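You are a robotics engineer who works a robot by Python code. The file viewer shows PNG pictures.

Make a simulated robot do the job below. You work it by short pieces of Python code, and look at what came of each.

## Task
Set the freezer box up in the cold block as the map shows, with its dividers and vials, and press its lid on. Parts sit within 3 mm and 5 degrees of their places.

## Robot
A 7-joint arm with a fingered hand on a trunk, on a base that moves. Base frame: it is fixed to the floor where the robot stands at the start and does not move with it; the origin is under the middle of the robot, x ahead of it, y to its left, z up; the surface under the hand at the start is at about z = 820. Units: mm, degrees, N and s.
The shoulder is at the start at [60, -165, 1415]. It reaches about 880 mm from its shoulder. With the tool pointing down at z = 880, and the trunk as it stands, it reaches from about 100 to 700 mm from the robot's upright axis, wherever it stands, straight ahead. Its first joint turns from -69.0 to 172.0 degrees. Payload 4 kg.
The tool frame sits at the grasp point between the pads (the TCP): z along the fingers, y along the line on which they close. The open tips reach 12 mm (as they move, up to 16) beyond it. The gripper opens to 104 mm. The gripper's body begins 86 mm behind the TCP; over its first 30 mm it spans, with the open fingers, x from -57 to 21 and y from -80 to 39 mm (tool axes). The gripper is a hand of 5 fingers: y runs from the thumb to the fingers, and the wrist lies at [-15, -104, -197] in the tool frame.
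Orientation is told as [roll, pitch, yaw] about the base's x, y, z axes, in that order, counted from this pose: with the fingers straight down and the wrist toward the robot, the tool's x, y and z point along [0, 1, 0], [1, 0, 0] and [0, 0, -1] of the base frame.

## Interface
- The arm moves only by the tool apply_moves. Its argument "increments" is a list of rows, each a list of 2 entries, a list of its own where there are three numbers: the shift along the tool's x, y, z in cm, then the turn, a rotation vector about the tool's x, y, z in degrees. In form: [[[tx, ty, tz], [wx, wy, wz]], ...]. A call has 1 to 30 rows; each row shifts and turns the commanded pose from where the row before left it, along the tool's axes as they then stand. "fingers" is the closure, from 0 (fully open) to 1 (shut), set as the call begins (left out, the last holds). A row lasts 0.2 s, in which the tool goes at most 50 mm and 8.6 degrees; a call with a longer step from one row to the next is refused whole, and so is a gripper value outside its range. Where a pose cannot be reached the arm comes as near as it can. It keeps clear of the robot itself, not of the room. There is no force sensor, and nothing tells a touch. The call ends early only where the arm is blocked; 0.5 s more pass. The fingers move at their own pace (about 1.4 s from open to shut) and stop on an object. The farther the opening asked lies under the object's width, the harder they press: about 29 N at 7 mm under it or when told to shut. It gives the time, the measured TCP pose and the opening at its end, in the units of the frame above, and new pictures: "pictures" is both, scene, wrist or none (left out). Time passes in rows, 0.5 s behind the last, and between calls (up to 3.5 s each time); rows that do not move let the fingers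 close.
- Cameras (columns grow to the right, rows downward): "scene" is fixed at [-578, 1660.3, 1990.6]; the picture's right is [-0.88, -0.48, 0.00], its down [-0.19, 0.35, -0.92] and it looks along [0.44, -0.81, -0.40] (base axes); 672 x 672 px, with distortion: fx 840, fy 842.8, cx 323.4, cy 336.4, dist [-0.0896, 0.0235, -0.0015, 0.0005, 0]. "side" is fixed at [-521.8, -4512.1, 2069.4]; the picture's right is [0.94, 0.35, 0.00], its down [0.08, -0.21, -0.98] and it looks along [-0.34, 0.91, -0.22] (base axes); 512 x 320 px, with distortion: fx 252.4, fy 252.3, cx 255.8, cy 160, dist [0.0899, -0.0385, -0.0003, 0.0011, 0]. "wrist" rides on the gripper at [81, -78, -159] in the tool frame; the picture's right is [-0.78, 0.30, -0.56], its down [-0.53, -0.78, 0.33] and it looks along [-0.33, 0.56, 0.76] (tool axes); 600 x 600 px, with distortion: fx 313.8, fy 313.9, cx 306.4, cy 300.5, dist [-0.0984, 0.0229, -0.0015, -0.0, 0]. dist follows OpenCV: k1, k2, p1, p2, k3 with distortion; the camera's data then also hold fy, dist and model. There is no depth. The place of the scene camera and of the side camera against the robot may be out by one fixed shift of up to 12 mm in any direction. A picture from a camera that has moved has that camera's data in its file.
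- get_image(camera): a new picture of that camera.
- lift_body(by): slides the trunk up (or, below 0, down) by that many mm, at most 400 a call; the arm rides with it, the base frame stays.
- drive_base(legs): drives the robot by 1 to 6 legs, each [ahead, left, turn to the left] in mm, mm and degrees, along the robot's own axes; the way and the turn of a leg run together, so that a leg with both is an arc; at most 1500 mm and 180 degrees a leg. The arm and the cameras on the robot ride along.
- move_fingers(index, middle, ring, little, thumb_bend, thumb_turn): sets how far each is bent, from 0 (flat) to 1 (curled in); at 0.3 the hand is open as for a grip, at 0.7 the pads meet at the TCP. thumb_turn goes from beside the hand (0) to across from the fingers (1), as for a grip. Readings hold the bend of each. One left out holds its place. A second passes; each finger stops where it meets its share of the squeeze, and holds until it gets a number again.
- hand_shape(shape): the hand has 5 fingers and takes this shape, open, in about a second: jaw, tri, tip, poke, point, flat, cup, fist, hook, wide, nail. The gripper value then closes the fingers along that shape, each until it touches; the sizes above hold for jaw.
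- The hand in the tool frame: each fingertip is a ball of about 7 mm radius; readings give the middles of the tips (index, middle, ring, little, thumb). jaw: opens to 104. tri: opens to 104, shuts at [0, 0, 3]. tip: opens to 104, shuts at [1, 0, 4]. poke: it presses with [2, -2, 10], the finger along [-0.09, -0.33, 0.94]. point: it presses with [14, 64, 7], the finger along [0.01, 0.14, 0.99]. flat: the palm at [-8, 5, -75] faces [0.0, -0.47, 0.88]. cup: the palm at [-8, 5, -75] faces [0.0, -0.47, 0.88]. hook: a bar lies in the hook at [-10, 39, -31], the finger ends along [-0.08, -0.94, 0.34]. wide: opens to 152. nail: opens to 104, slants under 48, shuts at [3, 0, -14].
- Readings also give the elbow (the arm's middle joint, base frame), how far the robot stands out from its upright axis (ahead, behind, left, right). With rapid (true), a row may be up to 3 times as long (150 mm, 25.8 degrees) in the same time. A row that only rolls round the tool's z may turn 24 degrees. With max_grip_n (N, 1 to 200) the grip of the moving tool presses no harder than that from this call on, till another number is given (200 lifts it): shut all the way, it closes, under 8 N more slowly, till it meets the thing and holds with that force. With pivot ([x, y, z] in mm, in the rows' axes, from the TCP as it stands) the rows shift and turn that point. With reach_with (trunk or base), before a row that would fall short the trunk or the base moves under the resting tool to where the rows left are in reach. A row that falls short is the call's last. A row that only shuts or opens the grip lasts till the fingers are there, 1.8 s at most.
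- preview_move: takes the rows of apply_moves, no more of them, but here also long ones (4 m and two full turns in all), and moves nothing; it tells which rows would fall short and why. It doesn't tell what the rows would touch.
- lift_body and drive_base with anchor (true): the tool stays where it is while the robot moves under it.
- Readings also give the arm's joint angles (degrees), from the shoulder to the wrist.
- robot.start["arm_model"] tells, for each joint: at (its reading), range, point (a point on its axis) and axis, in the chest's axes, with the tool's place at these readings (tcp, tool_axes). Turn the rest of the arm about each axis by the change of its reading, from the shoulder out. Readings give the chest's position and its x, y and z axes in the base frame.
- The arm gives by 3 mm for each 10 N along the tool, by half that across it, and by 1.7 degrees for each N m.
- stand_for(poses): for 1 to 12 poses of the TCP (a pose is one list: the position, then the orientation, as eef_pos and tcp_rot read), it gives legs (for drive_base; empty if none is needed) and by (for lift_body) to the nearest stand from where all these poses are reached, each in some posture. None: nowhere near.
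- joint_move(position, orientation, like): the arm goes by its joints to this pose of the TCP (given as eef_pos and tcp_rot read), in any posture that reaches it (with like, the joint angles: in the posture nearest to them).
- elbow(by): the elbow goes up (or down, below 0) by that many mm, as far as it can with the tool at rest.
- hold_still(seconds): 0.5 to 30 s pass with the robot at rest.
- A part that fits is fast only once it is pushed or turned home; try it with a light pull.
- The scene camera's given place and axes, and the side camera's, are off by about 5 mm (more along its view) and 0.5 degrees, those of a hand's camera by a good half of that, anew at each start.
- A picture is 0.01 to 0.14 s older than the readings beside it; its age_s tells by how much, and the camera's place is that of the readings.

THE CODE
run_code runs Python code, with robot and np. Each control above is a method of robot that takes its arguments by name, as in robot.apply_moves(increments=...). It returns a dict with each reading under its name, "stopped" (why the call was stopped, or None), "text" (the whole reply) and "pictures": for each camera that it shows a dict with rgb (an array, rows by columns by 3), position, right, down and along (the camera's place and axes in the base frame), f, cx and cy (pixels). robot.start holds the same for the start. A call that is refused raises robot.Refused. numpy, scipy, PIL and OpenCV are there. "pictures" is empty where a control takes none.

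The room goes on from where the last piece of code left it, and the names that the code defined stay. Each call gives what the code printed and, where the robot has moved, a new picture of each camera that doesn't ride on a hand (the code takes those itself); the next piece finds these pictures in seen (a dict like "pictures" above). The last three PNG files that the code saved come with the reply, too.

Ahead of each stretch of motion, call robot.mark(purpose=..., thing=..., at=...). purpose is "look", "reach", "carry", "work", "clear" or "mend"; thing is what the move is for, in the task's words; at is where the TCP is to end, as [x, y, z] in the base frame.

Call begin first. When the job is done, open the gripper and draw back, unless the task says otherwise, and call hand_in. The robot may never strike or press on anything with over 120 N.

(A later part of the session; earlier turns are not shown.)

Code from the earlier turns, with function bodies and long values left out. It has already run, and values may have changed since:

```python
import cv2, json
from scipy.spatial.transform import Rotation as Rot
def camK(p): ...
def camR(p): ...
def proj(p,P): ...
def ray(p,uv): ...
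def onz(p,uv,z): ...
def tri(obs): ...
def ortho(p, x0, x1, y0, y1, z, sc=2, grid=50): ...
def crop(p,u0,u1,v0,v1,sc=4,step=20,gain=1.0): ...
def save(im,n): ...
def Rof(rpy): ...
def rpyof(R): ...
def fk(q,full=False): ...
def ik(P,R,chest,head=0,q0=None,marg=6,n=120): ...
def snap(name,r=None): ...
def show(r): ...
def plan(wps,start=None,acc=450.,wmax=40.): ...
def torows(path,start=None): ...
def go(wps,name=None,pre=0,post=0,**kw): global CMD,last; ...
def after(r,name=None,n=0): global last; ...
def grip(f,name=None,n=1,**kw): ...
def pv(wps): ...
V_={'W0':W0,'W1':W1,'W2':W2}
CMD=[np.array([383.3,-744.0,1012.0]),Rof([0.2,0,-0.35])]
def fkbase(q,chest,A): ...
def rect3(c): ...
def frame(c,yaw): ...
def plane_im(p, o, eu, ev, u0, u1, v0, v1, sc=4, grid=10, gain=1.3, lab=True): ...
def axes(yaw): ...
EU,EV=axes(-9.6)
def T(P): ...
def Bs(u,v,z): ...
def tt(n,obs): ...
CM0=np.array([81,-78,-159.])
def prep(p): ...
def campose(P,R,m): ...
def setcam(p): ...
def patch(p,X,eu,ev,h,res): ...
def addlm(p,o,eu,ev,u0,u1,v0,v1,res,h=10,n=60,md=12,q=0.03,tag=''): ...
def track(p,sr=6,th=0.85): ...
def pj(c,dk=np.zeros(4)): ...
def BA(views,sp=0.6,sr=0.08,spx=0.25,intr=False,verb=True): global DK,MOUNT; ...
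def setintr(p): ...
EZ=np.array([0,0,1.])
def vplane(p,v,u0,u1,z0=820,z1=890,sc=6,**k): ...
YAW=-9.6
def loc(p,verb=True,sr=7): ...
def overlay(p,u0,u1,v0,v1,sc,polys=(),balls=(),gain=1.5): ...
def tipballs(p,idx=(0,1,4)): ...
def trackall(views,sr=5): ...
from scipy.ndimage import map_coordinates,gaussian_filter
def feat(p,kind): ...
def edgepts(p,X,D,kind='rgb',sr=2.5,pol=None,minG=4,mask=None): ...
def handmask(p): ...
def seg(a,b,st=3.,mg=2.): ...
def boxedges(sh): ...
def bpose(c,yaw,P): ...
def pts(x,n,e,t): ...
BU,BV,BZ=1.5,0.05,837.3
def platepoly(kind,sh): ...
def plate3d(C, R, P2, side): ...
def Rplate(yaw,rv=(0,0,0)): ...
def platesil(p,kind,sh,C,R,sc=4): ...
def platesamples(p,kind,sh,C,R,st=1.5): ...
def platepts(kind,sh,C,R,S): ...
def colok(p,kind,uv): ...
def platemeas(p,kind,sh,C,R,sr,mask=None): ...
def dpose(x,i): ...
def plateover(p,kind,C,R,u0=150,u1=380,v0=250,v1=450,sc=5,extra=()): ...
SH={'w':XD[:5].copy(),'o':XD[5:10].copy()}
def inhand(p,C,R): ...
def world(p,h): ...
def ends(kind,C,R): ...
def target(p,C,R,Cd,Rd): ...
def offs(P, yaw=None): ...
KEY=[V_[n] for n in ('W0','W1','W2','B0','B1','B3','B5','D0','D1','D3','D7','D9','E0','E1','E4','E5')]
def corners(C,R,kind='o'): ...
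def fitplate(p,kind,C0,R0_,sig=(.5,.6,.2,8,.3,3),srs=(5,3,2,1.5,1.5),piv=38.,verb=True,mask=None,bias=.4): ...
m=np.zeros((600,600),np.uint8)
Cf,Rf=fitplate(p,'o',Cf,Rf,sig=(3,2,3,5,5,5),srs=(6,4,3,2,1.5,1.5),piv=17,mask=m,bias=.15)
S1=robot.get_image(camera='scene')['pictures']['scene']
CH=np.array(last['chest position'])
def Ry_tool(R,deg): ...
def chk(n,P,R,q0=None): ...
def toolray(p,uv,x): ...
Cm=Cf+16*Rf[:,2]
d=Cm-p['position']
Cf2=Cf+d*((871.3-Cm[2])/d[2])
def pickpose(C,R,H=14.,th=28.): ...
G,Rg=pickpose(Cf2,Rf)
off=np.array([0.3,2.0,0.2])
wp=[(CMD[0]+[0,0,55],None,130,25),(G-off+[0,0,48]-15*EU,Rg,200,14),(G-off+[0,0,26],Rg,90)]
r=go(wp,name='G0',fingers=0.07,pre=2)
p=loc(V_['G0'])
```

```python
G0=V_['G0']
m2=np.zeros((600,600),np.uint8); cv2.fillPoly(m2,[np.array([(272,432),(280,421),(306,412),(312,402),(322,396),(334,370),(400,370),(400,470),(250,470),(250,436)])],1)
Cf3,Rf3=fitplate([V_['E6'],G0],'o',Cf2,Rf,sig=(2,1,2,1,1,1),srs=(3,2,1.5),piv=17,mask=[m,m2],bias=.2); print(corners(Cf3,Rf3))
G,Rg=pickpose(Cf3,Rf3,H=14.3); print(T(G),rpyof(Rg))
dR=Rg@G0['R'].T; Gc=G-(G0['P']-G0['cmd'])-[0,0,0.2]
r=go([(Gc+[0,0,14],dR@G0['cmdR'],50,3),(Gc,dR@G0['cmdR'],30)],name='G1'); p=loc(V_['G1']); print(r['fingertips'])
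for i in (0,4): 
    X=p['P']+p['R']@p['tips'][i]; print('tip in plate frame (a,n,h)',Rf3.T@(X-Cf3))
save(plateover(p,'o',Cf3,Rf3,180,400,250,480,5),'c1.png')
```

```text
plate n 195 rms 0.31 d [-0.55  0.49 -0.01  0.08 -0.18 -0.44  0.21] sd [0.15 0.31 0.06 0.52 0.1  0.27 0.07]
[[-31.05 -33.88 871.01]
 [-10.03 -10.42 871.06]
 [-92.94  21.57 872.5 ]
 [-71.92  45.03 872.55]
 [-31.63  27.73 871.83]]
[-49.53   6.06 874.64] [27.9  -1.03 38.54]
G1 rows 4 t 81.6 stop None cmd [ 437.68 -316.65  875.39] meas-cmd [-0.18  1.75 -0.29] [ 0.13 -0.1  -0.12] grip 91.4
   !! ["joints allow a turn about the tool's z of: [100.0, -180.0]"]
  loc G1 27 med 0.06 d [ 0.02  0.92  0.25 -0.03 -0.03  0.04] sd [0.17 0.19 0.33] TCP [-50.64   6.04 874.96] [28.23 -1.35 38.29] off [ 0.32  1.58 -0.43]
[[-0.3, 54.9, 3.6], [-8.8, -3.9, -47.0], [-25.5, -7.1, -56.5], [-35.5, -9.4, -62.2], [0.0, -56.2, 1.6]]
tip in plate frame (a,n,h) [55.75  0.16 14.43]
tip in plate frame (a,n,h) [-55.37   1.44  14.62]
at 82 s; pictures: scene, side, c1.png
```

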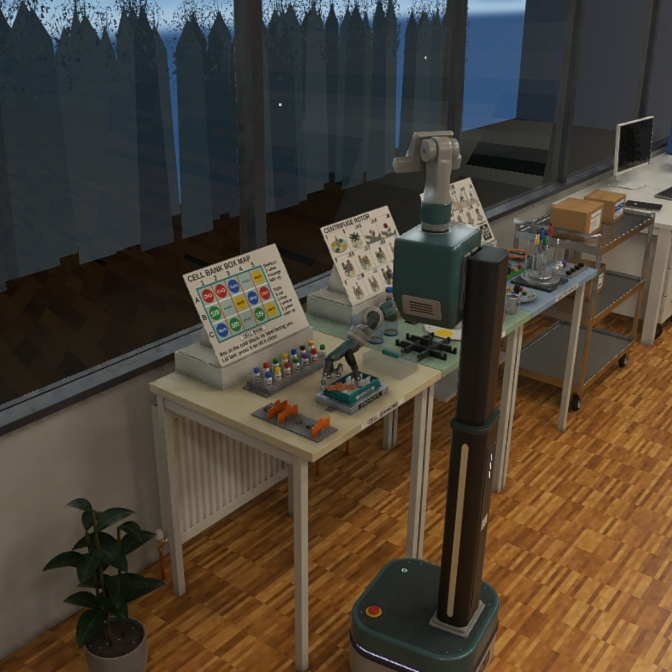

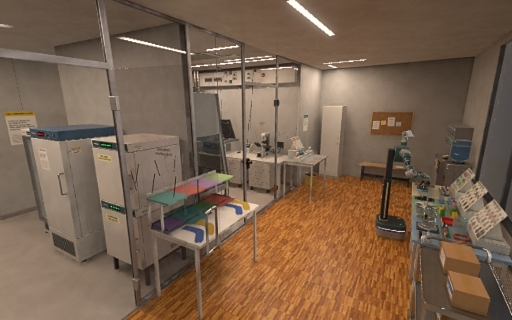

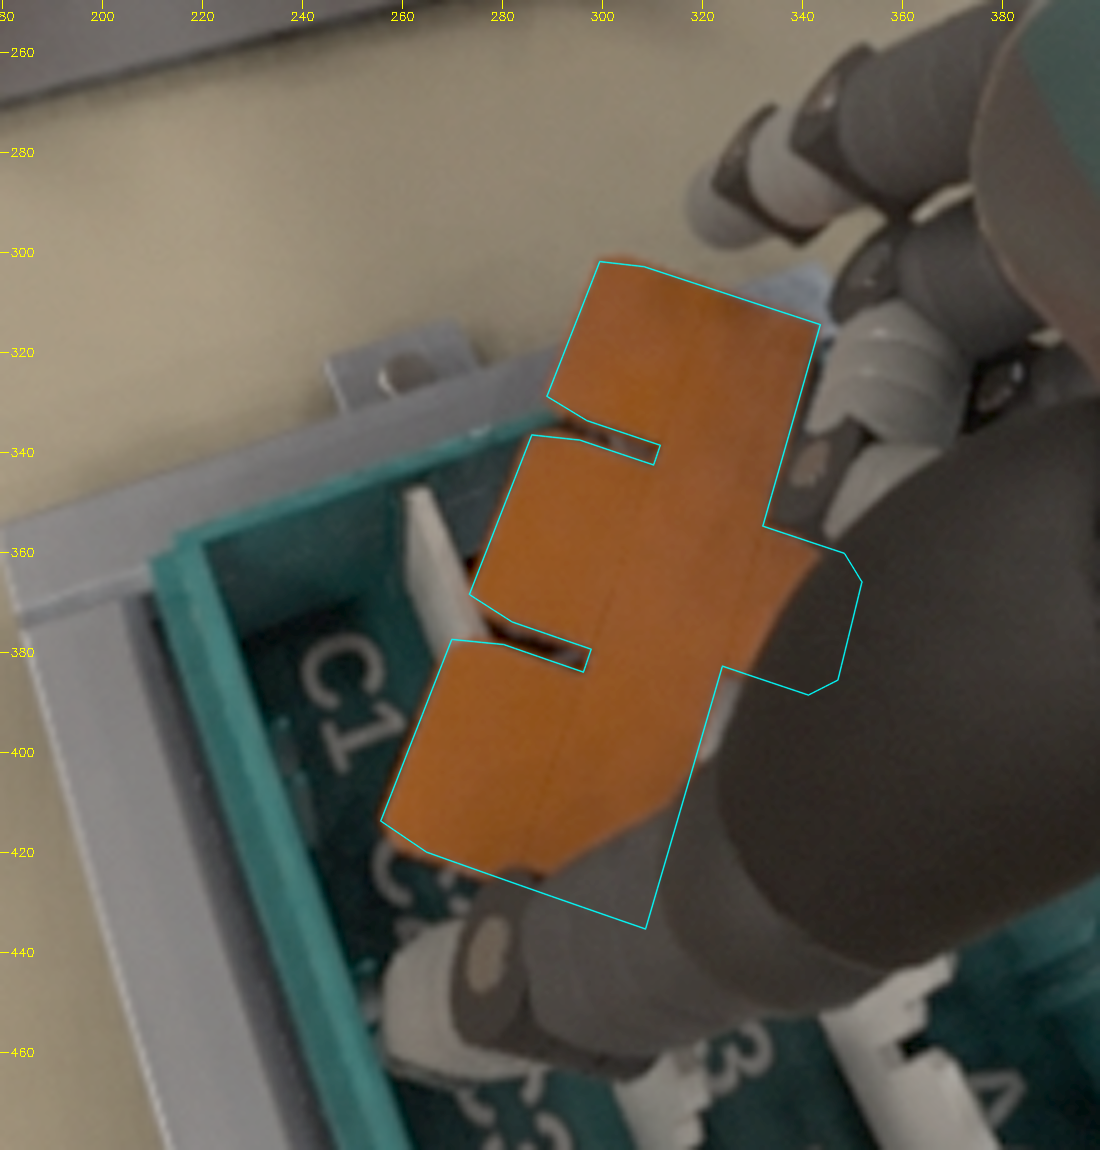

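```python
r=go([(CMD[0]-[0,0,0.8],None,10)],name='G2',fingers=0.25,max_grip_n=5,post=4); p=loc(V_['G2']); p['contact']=True; print(r['fingertips'],r['bend'])
Cg,Rg2=fitplate(p,'o',Cf3,Rf3,sig=(2,.5,2,1,3,1),srs=(4,3,2,1.5),piv=17,bias=.2); print(corners(Cg,Rg2))
for i in (0,4): 
    X=p['P']+p['R']@p['tips'][i]; print('tip in plate frame (a,n,h)',Rg2.T@(X-Cg))
save(plateover(p,'o',Cg,Rg2,180,400,250,480,5),'c1.png')
```

```text
G2 rows 5 t 83.4 stop None cmd [ 437.68 -316.65  874.59] meas-cmd [1.22 0.75 0.41] [ 0.33 -0.19 -0.02] grip 82.7
   !! ["joints allow a turn about the tool's z of: [100.0, -180.0]"]
  loc G2 25 med 0.05 d [-0.32  0.29 -0.53 -0.04  0.05 -0.04] sd [0.16 0.2  0.34] TCP [-50.1    6.99 874.47] [28.26 -1.39 38.34] off [ 1.16  0.88 -0.12]
[[0.0, 46.5, 4.0], [-8.9, -3.1, -56.9], [-24.2, -6.2, -65.1], [-35.1, -6.9, -69.1], [-0.3, -47.8, 3.1]] [0.39, 1.0, 1.0, 1.0, 0.38, 0.99]
  plate n 111 rms 0.5 d [ 0.67  0.44  0.15  0.66 -0.12 -0.39  0.2 ] sd [0.21 0.44 0.05 0.7  0.12 0.41 0.09]
[[-31.52 -33.37 871.94]
 [-10.46  -9.95 871.63]
 [-93.3   22.21 872.86]
 [-72.24  45.63 872.55]
 [-31.99  28.25 871.95]]
tip in plate frame (a,n,h) [46.9  -0.71 14.72]
tip in plate frame (a,n,h) [-47.4   -1.28  15.28]
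at 83 s; pictures: scene, side, c1.png
```

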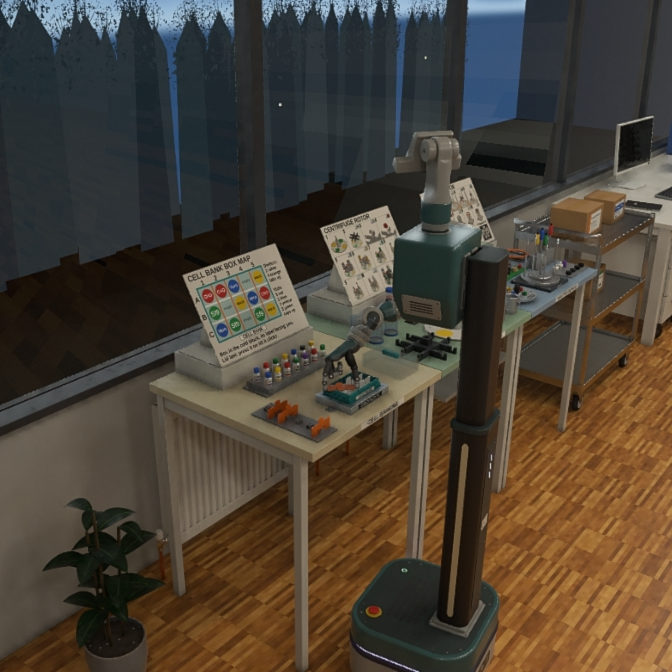

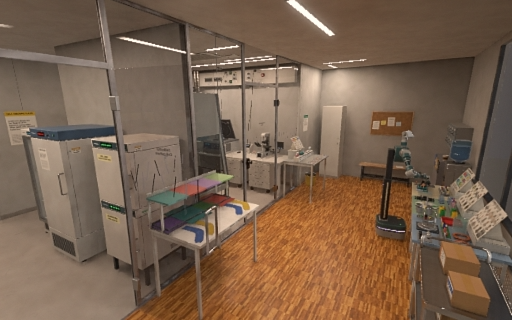

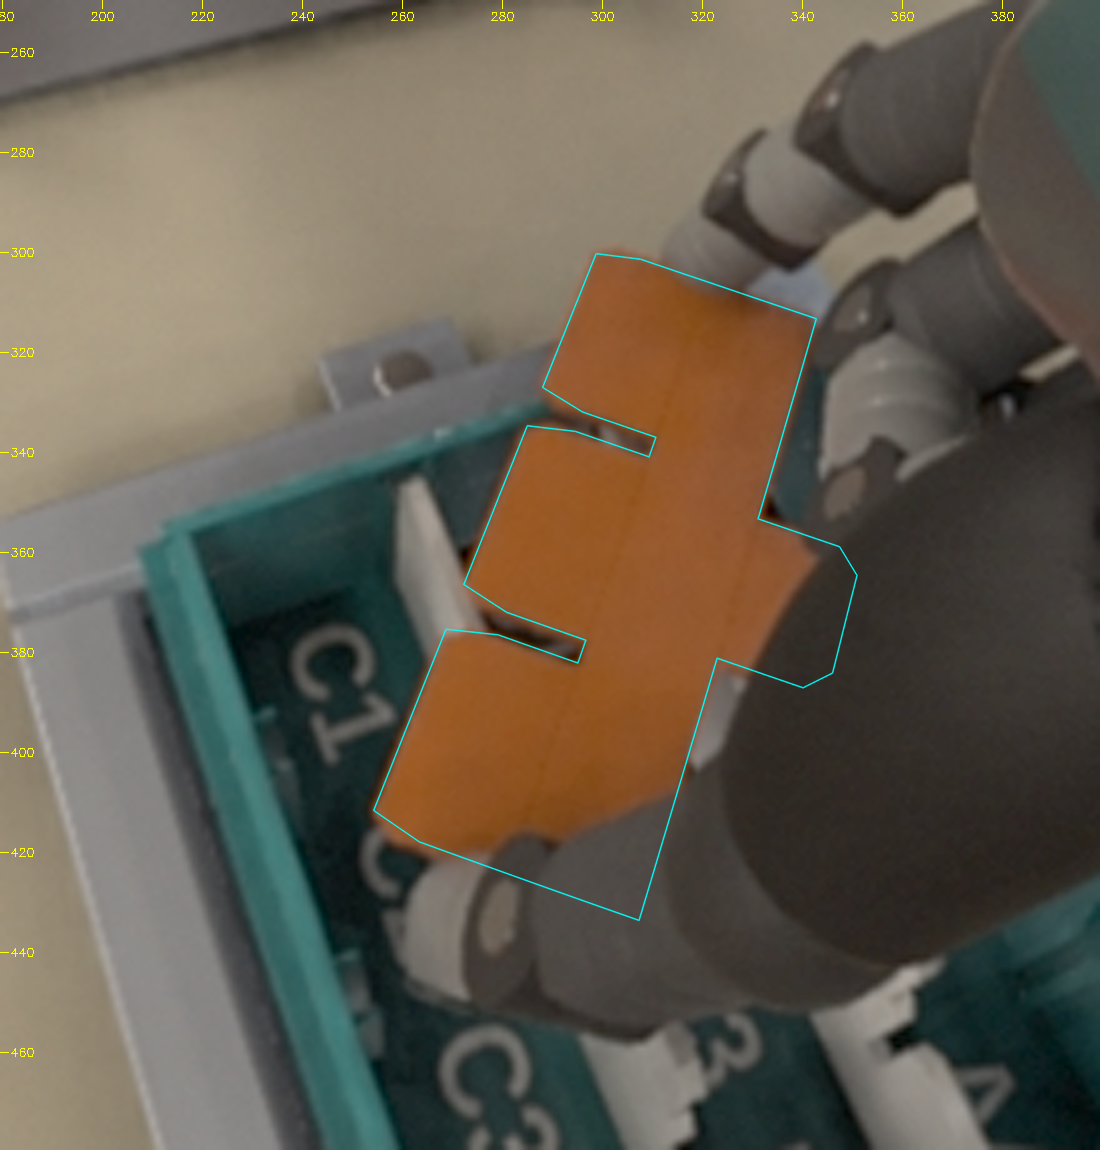

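```python
G2=V_['G2']; H0=inhand(G2,Cg-[0,0,0.5],Rg2)
r=go([(CMD[0]+[0,0,18]-2*EU,None,40)],name='G3'); p=loc(V_['G3']); print(r['fingertips'])
C,R=fitplate(p,'o',*world(p,H0),sig=(.5,.5,.5,4,1,1),srs=(4,3,2,1.5),piv=15,bias=.2)
save(plateover(p,'o',C,R,180,400,250,480,5),'c1.png')
H1=inhand(p,C,R)
# upright target: length axis (thumb->index) along +v, tab up
a=EV*np.sign(R[:,0]@p['R'][:,1]); a=Rot.from_euler('z',-.04,degrees=True).apply(a)
RdL=np.c_[a,np.cross(EZ,a),EZ]; print(np.linalg.det(RdL))
P1,R1=target(p,C,R,Bs(BU+14.2,BV+.3,892),RdL); print(T(P1),rpyof(R1),'cam',T(P1+R1@CM0))
Rm=Rot.from_rotvec(0.5*Rot.from_matrix(R1@CMD[1].T).as_rotvec()).as_matrix()@CMD[1]
wp=[(CMD[0]+[0,0,28],None,100,14),(P1+[0,0,22]-25*EU,Rm,200,20),(P1+[0,0,16],R1,200,8),(P1,R1,60)]
pv(wp)
for P,R_ in plan(wp)[::3]: print(T(P).round(),'cam',T(P+R_@CM0).round(),'wrist',T(P+R_@[-15,-104,-197]).round())
```

```text
G3 rows 3 t 84.3 stop None cmd [ 438.02 -314.68  892.59] meas-cmd [-0.42  2.48 -0.19] [ 0.33 -0.19 -0.02] grip 82.7
   !! ["joints allow a turn about the tool's z of: [150.0, -190.0]"]
  loc G3 34 med 0.06 d [-0.18  0.25 -0.72 -0.06  0.04  0.05] sd [0.17 0.17 0.29] TCP [-53.06   6.61 891.68] [28.19 -1.42 38.37] off [ 0.95  1.9  -0.91]
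[[0.0, 46.5, 4.0], [-9.0, -1.7, -57.7], [-24.2, -6.2, -65.1], [-35.8, -6.3, -69.1], [-0.3, -47.8, 3.1]]
  plate n 114 rms 0.53 d [-0.15  0.23  0.03  1.46  0.1  -0.16  0.15] sd [0.19 0.42 0.05 0.95 0.12 0.4  0.09]
0.9999999999999999
[ 15.2    0.22 909.33] [-63.79  -0.11  -9.01] cam [-162.42  -79.61  906.72]
19 every row is in reach
fingertips at the last pose, as now bent (base frame): [[466.0, -388.0, 908.0], [426.0, -330.0, 942.0], [422.0, -331.0, 960.0], [422.0, -331.0, 972.0], [373.0, -373.0, 908.0]]
[-51.   6. 902.] cam [  12.  -46. 1079.] wrist [ 100.   13. 1066.]
[-42.   5. 923.] cam [ -13.  -63. 1103.] wrist [  79.  -11. 1110.]
[-25.   2. 927.] cam [ -62.  -90. 1095.] wrist [  28.  -53. 1137.]
[ -8.   0. 931.] cam [-108. -104. 1062.] wrist [ -32.  -87. 1135.]
[  2.   0. 928.] cam [-145. -101. 1006.] wrist [ -95. -105. 1100.]
[ 13.   0. 926.] cam [-162.  -85.  939.] wrist [-145. -107. 1042.]
[ 15.   0. 909.] cam [-162.  -80.  907.] wrist [-154. -106. 1010.]
at 84 s; pictures: scene, side, c1.png
```

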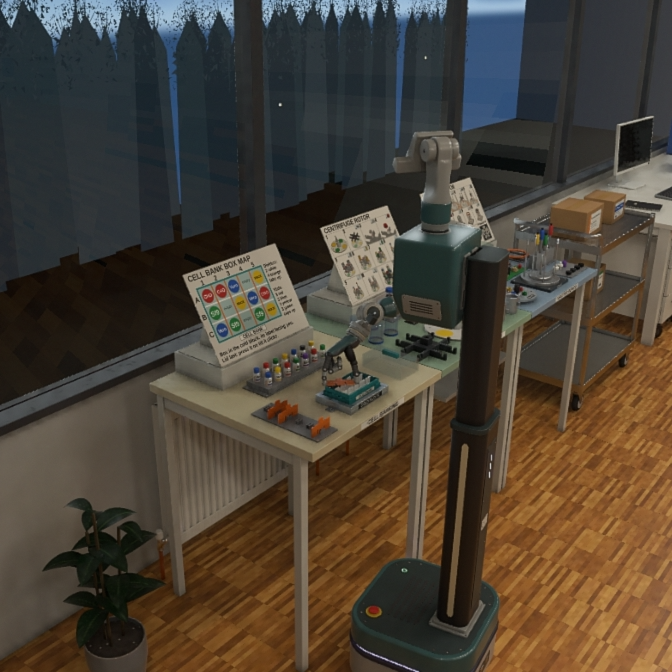

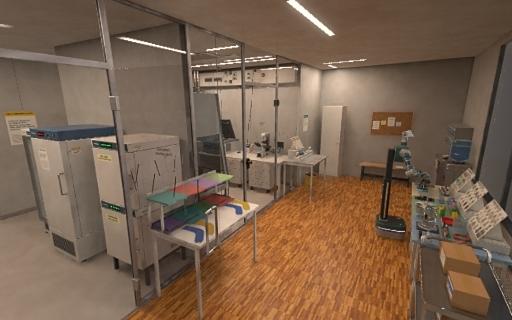

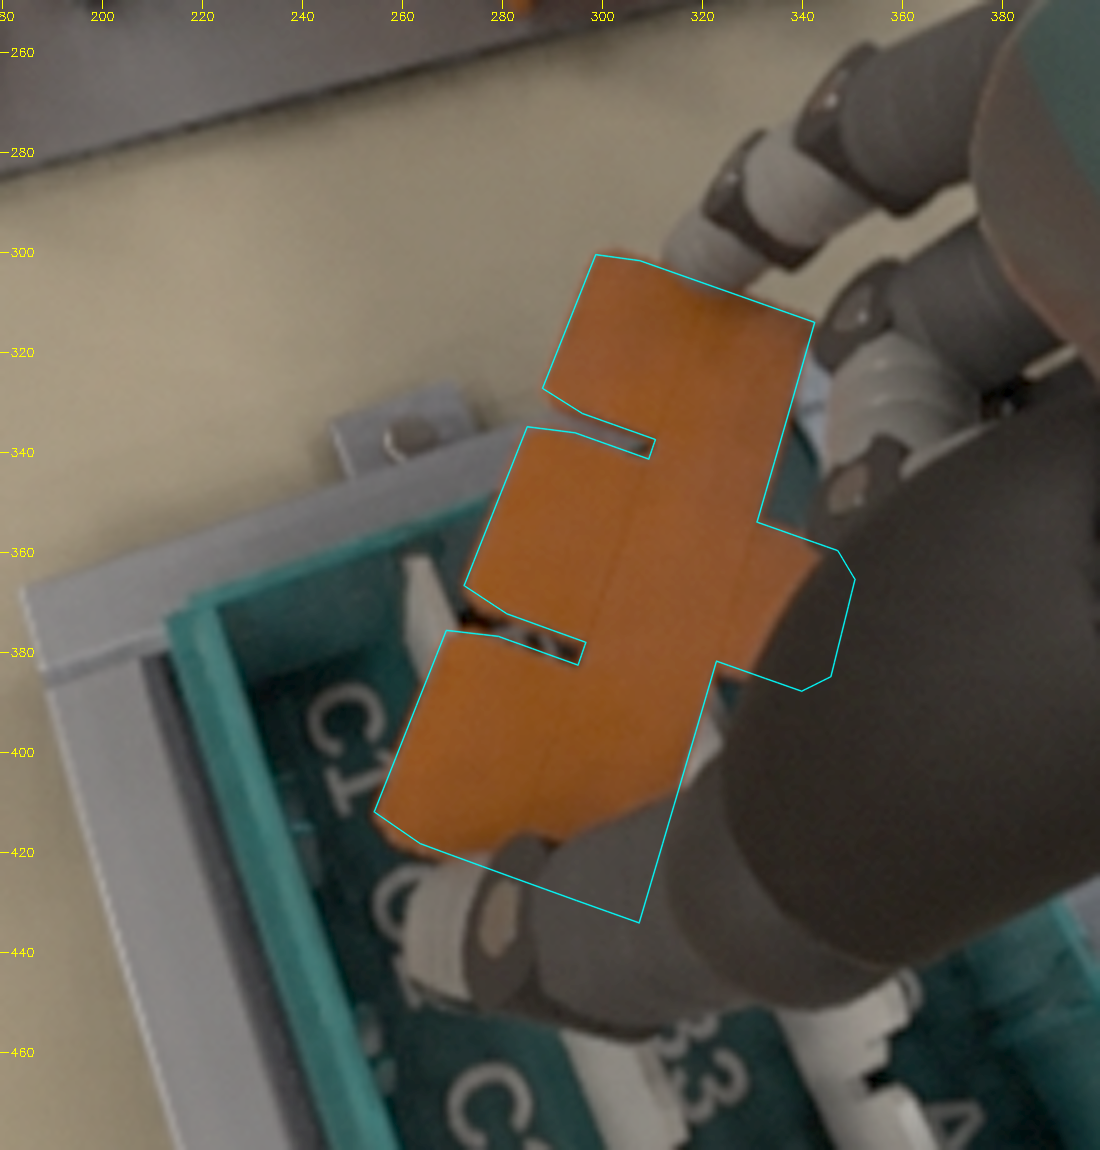

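```python
Rg3=Rg2@Rot.from_rotvec(np.radians([-0.66,0,0])).as_matrix()
H0=inhand(G2,Cg+17*(Rg2[:,2]-Rg3[:,2])-[0,0,0.5],Rg3)
C,R=world(p,H0)
P1,R1=target(p,C,R,Bs(BU+14.2,BV+.3,892),RdL); P1=P1+[1.5,0.5,-.8]; print(T(P1),rpyof(R1),'cam',T(P1+R1@CM0))
Rm=Rot.from_rotvec(0.5*Rot.from_matrix(R1@CMD[1].T).as_rotvec()).as_matrix()@CMD[1]
robot.mark(purpose='mend',thing='fallen orange divider',at=(P1+[0,0,-29]).tolist())
wp=[(CMD[0]+[0,0,28],None,100,14),(P1+[0,0,22]-25*EU,Rm,180,20),(P1+[0,0,16],R1,180,8),(P1,R1,60)]
r=go(wp,name='G4'); p=loc(V_['G4']); print(r['fingertips'],r['joint angles'],T(np.array(r['elbow'])))
C,R=world(p,H0); print(ends('o',C,R))
save(p['rgb'],'w.png')
save(plateover(p,'o',C,R,180,400,250,480,5),'c1.png')
```

```text
[ 14.25   1.48 908.66] [-61.67  -0.03  -9.17] cam [-163.55  -77.86  912.75]
G4 rows 20 t 88.7 stop None cmd [ 422.69 -378.3   908.66] meas-cmd [-0.49  0.2  -1.66] [-0.13 -0.05  0.27] grip 82.7
   !! ["joints allow a turn about the tool's z of: [50.0, -80.0]"]
  loc G4 128 med 0.07 d [-0.58 -0.38  0.66 -0.04 -0.02 -0.01] sd [0.08 0.15 0.14] TCP [ 14.06   1.32 908.78] [-61.83  -0.13  -8.96] off [-0.13  0.22  0.13]
[[0.0, 46.5, 4.0], [-9.0, -1.7, -57.7], [-24.2, -6.2, -65.1], [-35.8, -6.3, -69.1], [-0.3, -47.8, 3.1]] [-4.1, 6.6, -51.7, 104.6, -68.1, -111.2, 19.0] [ 127.8  -258.51  997.3 ]
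[[ 15.26 -40.63 892.21]
 [ 15.34   0.92 892.25]
 [ 15.43  42.47 892.28]
 [ 15.24   0.89 924.25]]
at 89 s; pictures: scene, side, w.png, c1.png
```

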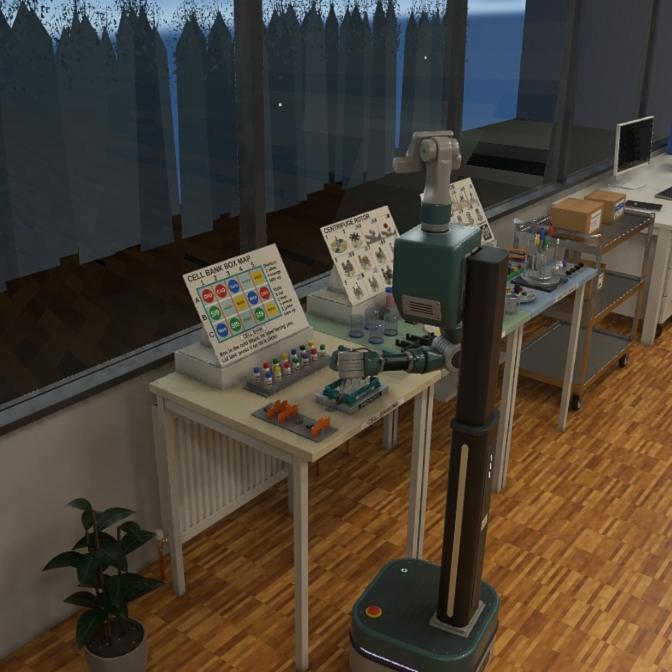

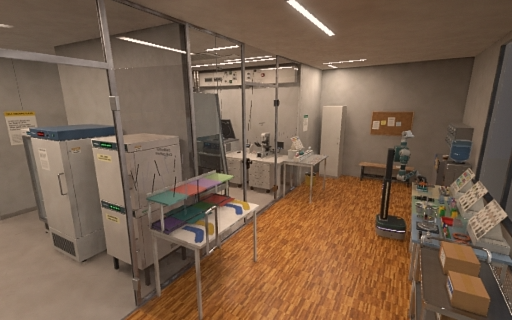

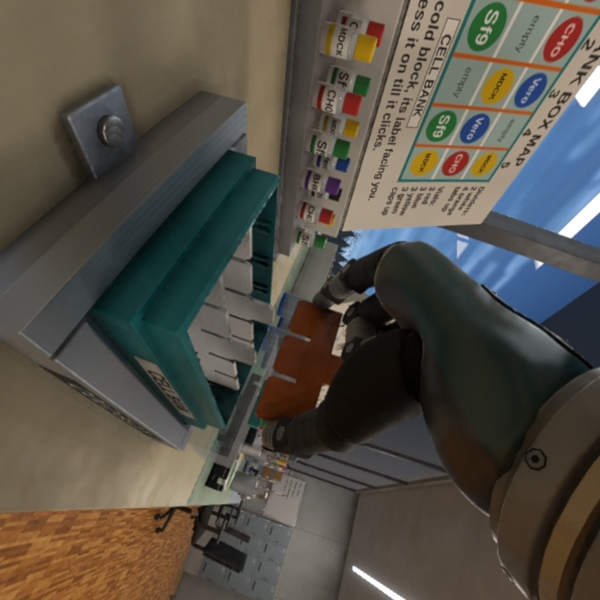

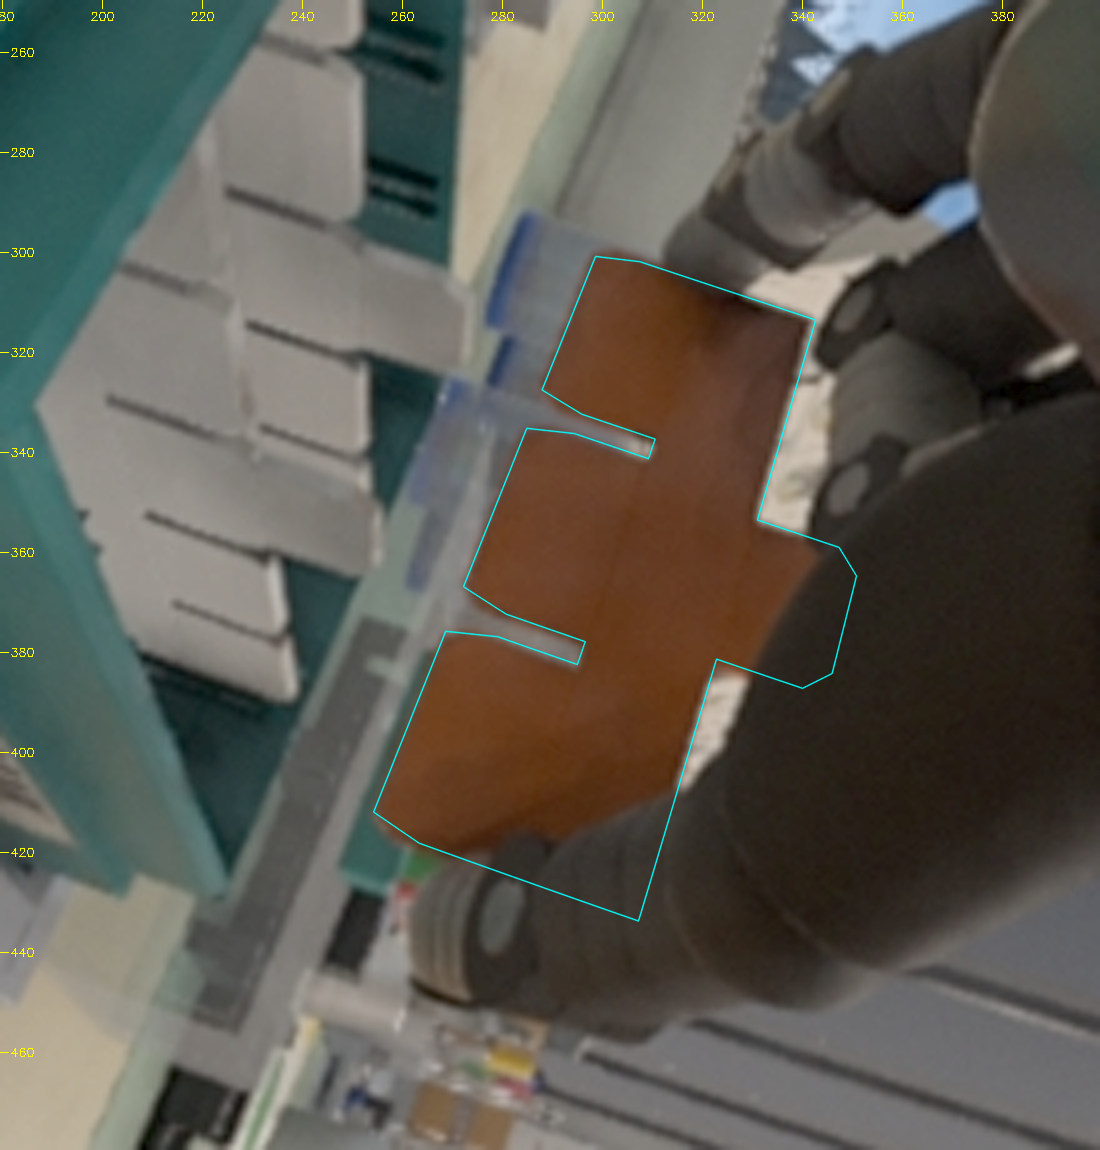

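```python
G4=V_['G4']
def boxpolys(du=0,dv=0,H=33.5):
    o=Bs(BU+du,BV+dv,BZ)
    rect=lambda a,b,z: bpose(o,YAW-.04,[(-a,-b,z),(a,-b,z),(a,b,z),(-a,b,z),(-a,-b,z)])
    return [rect(70.9,42.1,H),rect(73,44.3,H)]
def wpolys(p,du=-.8,vs=(14.5,-13.8)):
    out=[]
    for v in vs:
        P=platepoly('w',SH['w']);P=np.r_[P,P[:1]];C=Bs(BU+du,BV+v,BZ);R=Rplate(YAW-.04); out.append(plate3d(C,R,P,np.full(len(P),np.sign((p['position']-C)@R[:,1])*1.2)))
    return out
gr=[np.array([Bs(BU+u,BV+41,BZ+20),Bs(BU+u,BV+41,BZ+33)]) for u in (-43.5,-14.5,14.5,43.5)]
save(overlay(G4,165,300,160,440,5,boxpolys()+wpolys(G4)+gr),'c1.png')
save(plane_im(G4,Bs(BU,BV+13.3,BZ),EU,EZ,-75,75,10,60,8,5,1.3),'c2.png')
save(plane_im(G4,Bs(BU,BV-15,BZ),EU,EZ,-75,75,10,60,8,5,1.3),'c3.png')
P1,R1=target(G4,C,R,Bs(BU+14.2,BV+.3,863),RdL)
pv([(P1,R1,30)])
```

```text
6 every row is in reach
fingertips at the last pose, as now bent (base frame): [[467.0, -386.0, 878.0], [427.0, -330.0, 914.0], [423.0, -331.0, 932.0], [423.0, -332.0, 944.0], [374.0, -371.0, 878.0]]
at 89 s; pictures: scene, side, c1.png, c2.png, c3.png
```

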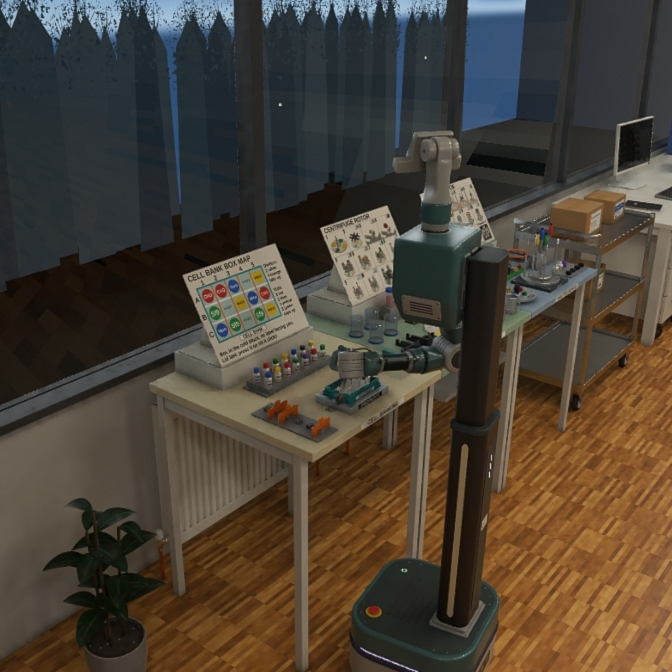

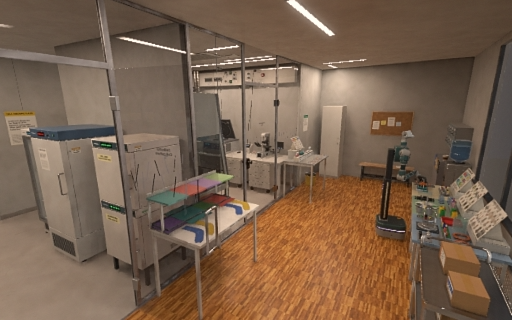

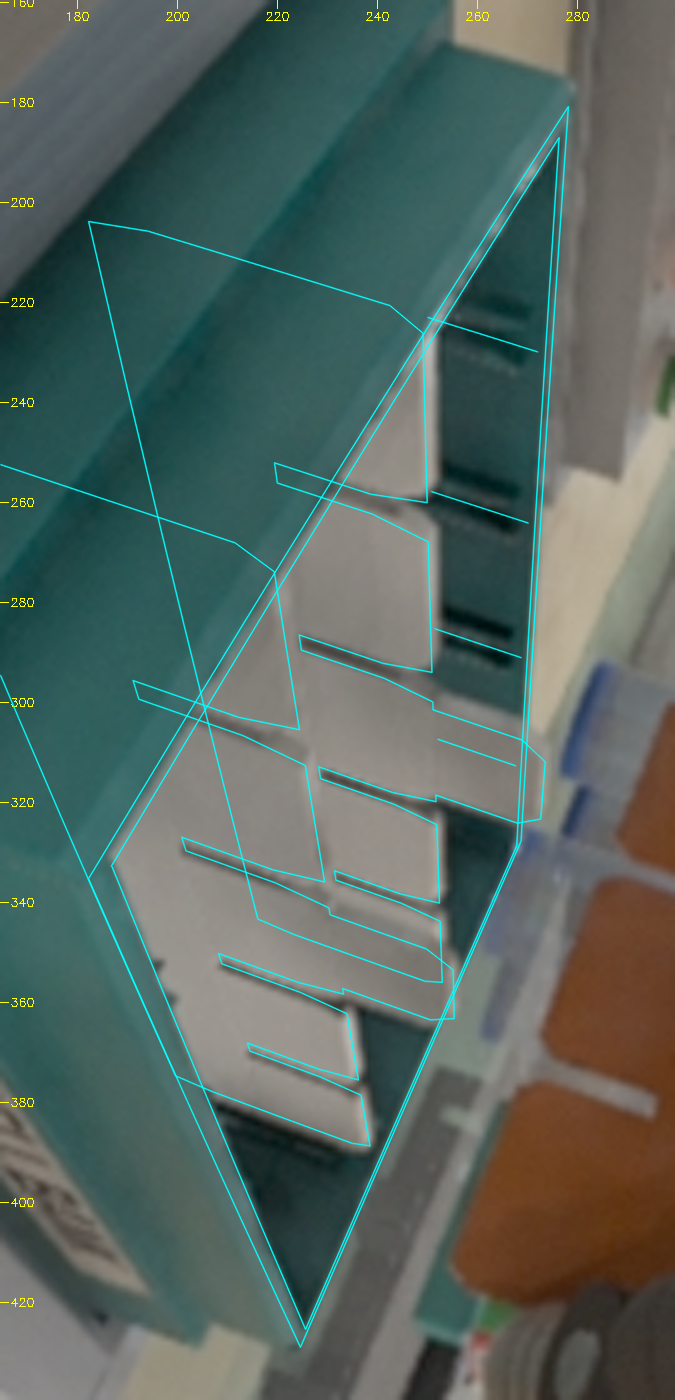

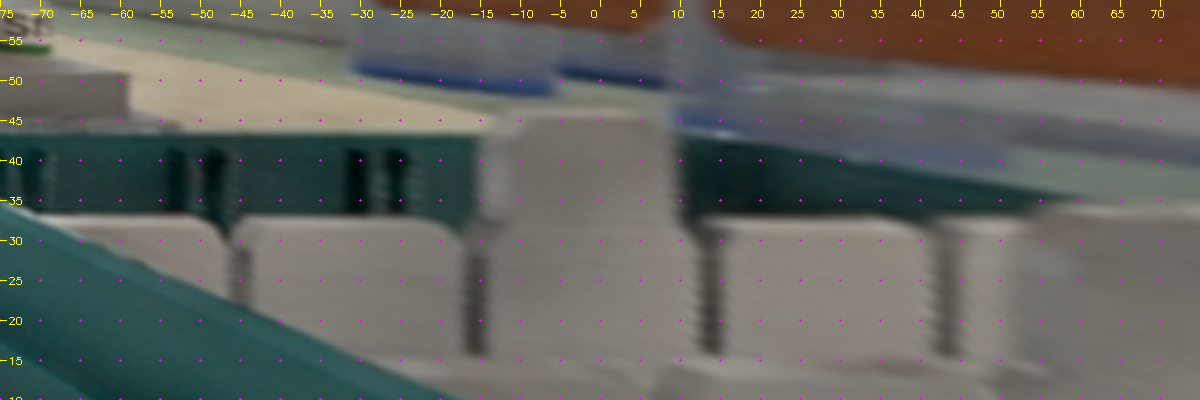

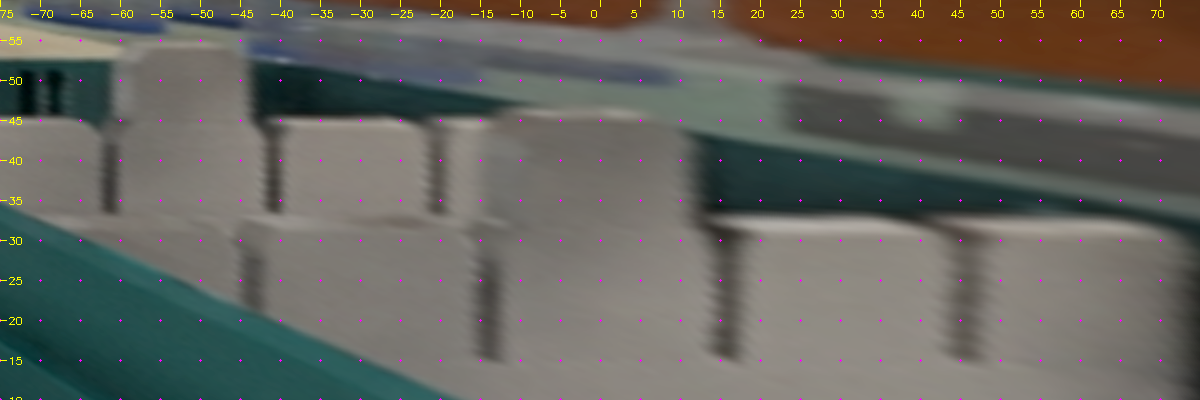

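```python
P1,R1=target(G4,C,R,Bs(BU+14.1,BV+.1,874.5),RdL)
r=go([(P1+[0,0,12],R1,30,2),(P1,R1,30)],name='G5'); p=loc(V_['G5']); C,R=world(p,H0); print(ends('o',C,R)); print(r['fingertips'],r['joint angles'])
save(plateover(p,'o',C,R,200,380,250,460,5,extra=boxpolys(H=34.3)),'c1.png')
```

```text
G5 rows 4 t 89.8 stop None cmd [ 422.09 -376.99  890.92] meas-cmd [-0.39  2.79  0.28] [-0.22 -0.08  0.19] grip 82.7
   !! ["joints allow a turn about the tool's z of: [50.0, -90.0]"]
  loc G5 127 med 0.06 d [ 0.14 -1.28  0.17 -0.04 -0.04 -0.03] sd [0.09 0.18 0.13] TCP [ 12.15   0.45 891.69] [-61.77  -0.19  -8.96] off [-0.07  0.94  0.77]
[[ 13.34 -41.49 875.07]
 [ 13.42   0.06 875.15]
 [ 13.49  41.61 875.22]
 [ 13.35   0.   907.15]]
[[0.0, 46.5, 4.0], [-9.0, -1.7, -57.7], [-24.2, -6.2, -65.1], [-35.8, -6.3, -69.1], [-0.3, -47.8, 3.1]] [-6.6, 4.5, -48.9, 101.6, -70.1, -107.2, 20.8]
at 90 s; pictures: scene, side, c1.png
```

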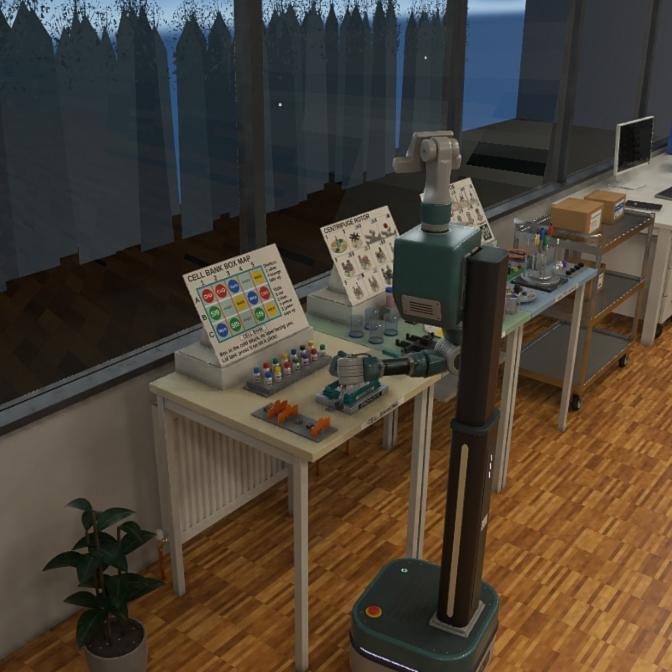

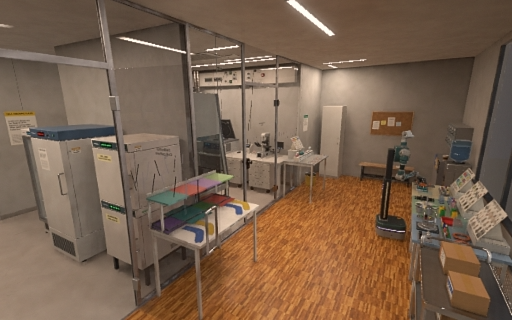

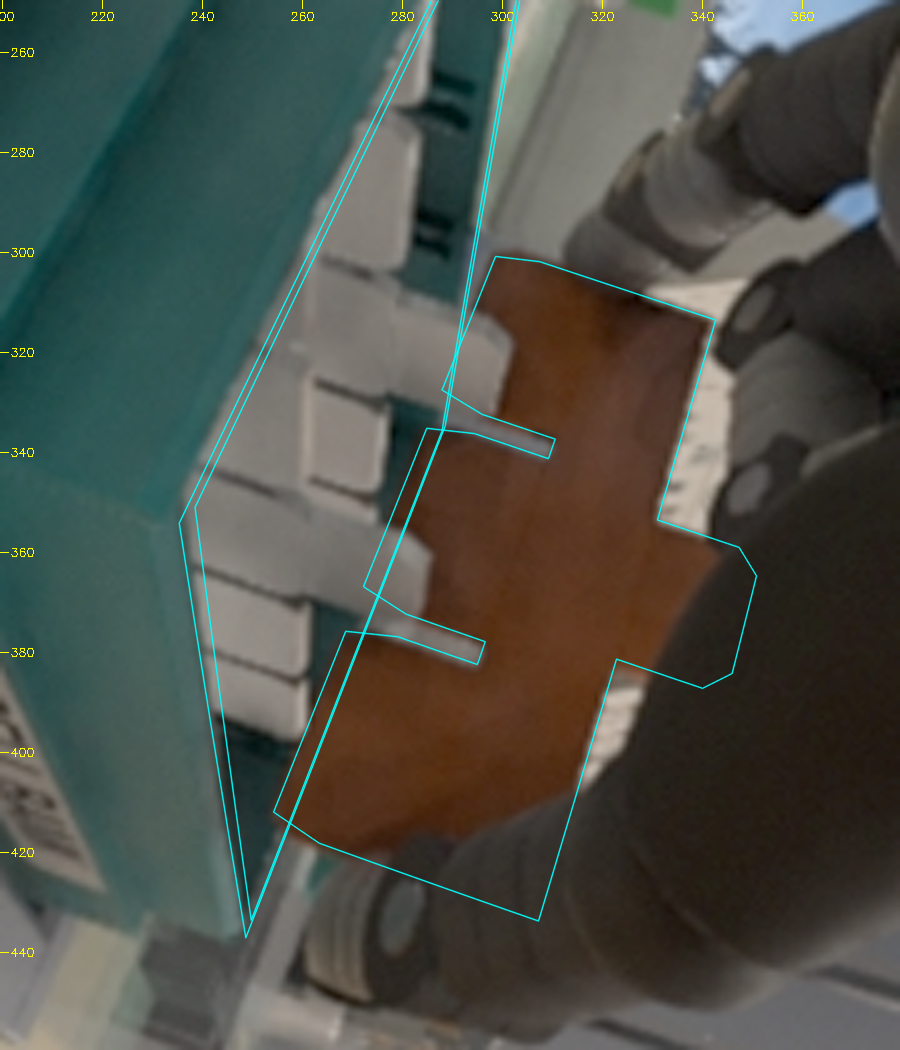

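```python
P1,R1=target(p,C,R,Bs(BU+14.1,BV+.15,864.0),RdL)
r=go([(P1+[0,0,8],R1,12,1),(P1,R1,15)],name='G6'); p=loc(V_['G6']); C,R=world(p,H0); print(ends('o',C,R)); print(r['fingertips'],r['joint angles'])
save(plateover(p,'o',C,R,200,380,250,460,5,extra=boxpolys(H=34.3)),'c1.png')
```

```text
G6 rows 5 t 91.2 stop None cmd [ 422.08 -377.72  879.78] meas-cmd [-1.08  1.32  0.62] [-0.34 -0.06  0.23] grip 82.7
   !! ["joints allow a turn about the tool's z of: [50.0, -90.0]"]
  loc G6 127 med 0.06 d [-0.58 -0.63  0.41 -0.05 -0.07 -0.13] sd [0.17 0.19 0.18] TCP [ 13.32   0.14 880.58] [-61.74  -0.15  -8.95] off [-0.57  0.56  0.8 ]
[[ 14.51 -41.81 863.99]
 [ 14.58  -0.26 864.04]
 [ 14.65  41.29 864.08]
 [ 14.53  -0.3  896.04]]
[[0.0, 46.5, 4.0], [-9.0, -1.7, -57.7], [-24.2, -6.2, -65.1], [-35.8, -6.3, -69.1], [-1.2, -47.1, 3.4]] [-6.8, 4.6, -48.6, 99.9, -69.6, -106.2, 22.6]
at 91 s; pictures: scene, side, c1.png
```

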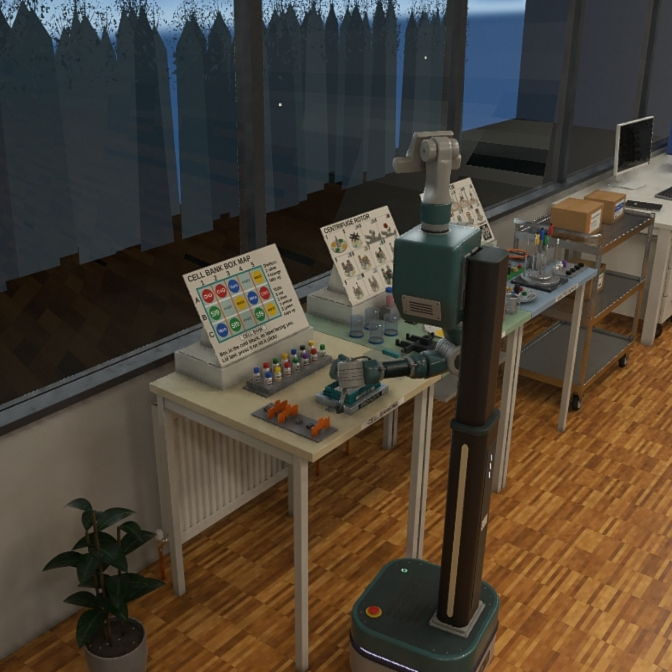

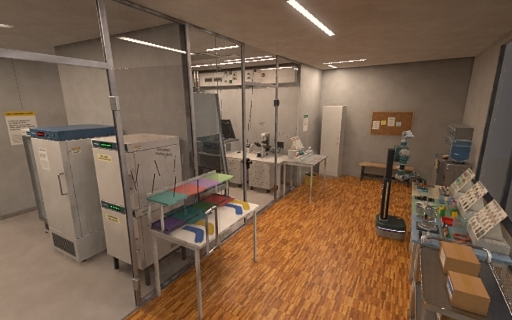

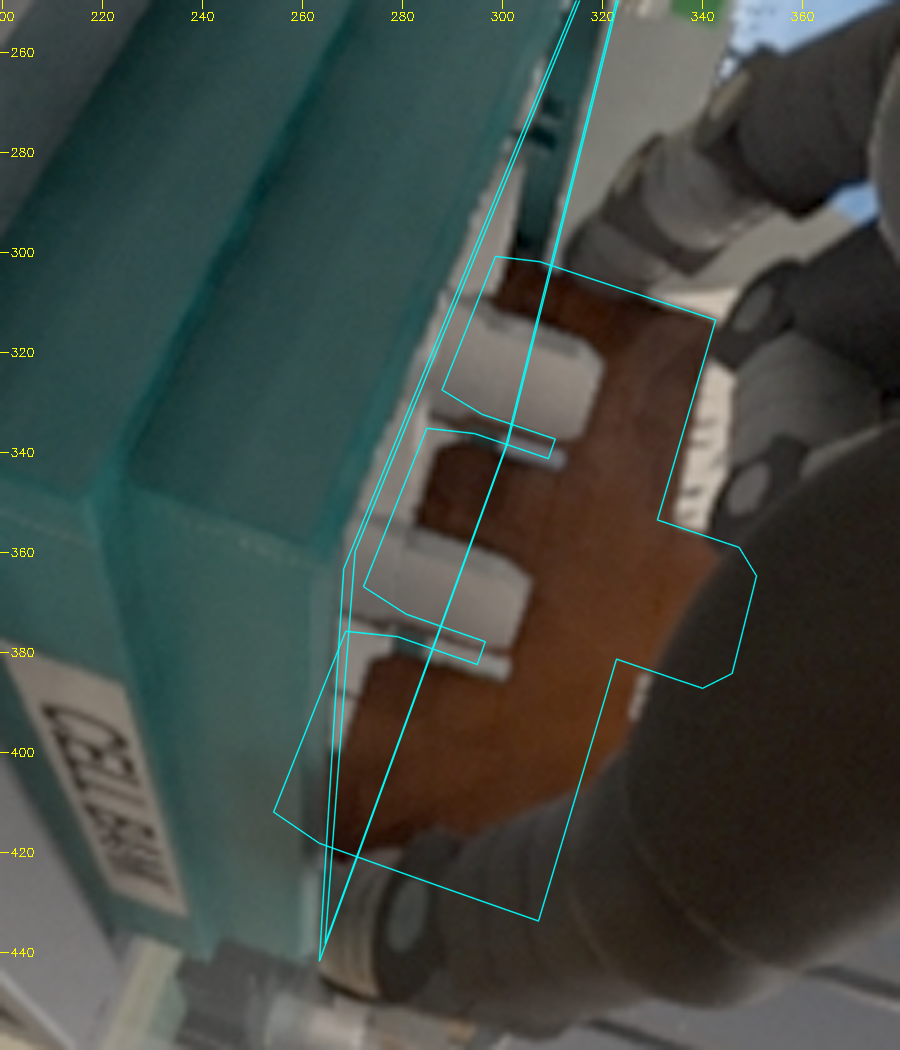

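```python
G6=p
def colok(p,kind,uv):
    c=np.stack([map_coordinates(p['rgb'][...,i].astype(float),[uv[:,1],uv[:,0]],order=1,mode='nearest') for i in range(3)],1)
    r_,g,b=c.T
    if kind=='o': return (r_>1.4*g)&(r_>1.7*b)&(r_>22)
    return (r_>85)&(b>0.76*r_)&(g<1.0*r_+1)&(r_>b+4)
save(np.hstack([plane_im(q,Bs(BU+13,BV,BZ),-EV,EZ,-55,55,15,85,6,5,1.8) for q in (V_['G5'],G6)]),'c1.png')
save(np.hstack([crop(q,245,355,285,450,6,10,2.0) for q in (V_['G5'],G6)]),'c2.png')
S2=robot.get_image(camera='scene')['pictures']['scene']
save(crop(S2,315,395,345,420,12,10,1.5),'c3.png')
```

```text
at 91 s; pictures: c1.png, c2.png, c3.png
```

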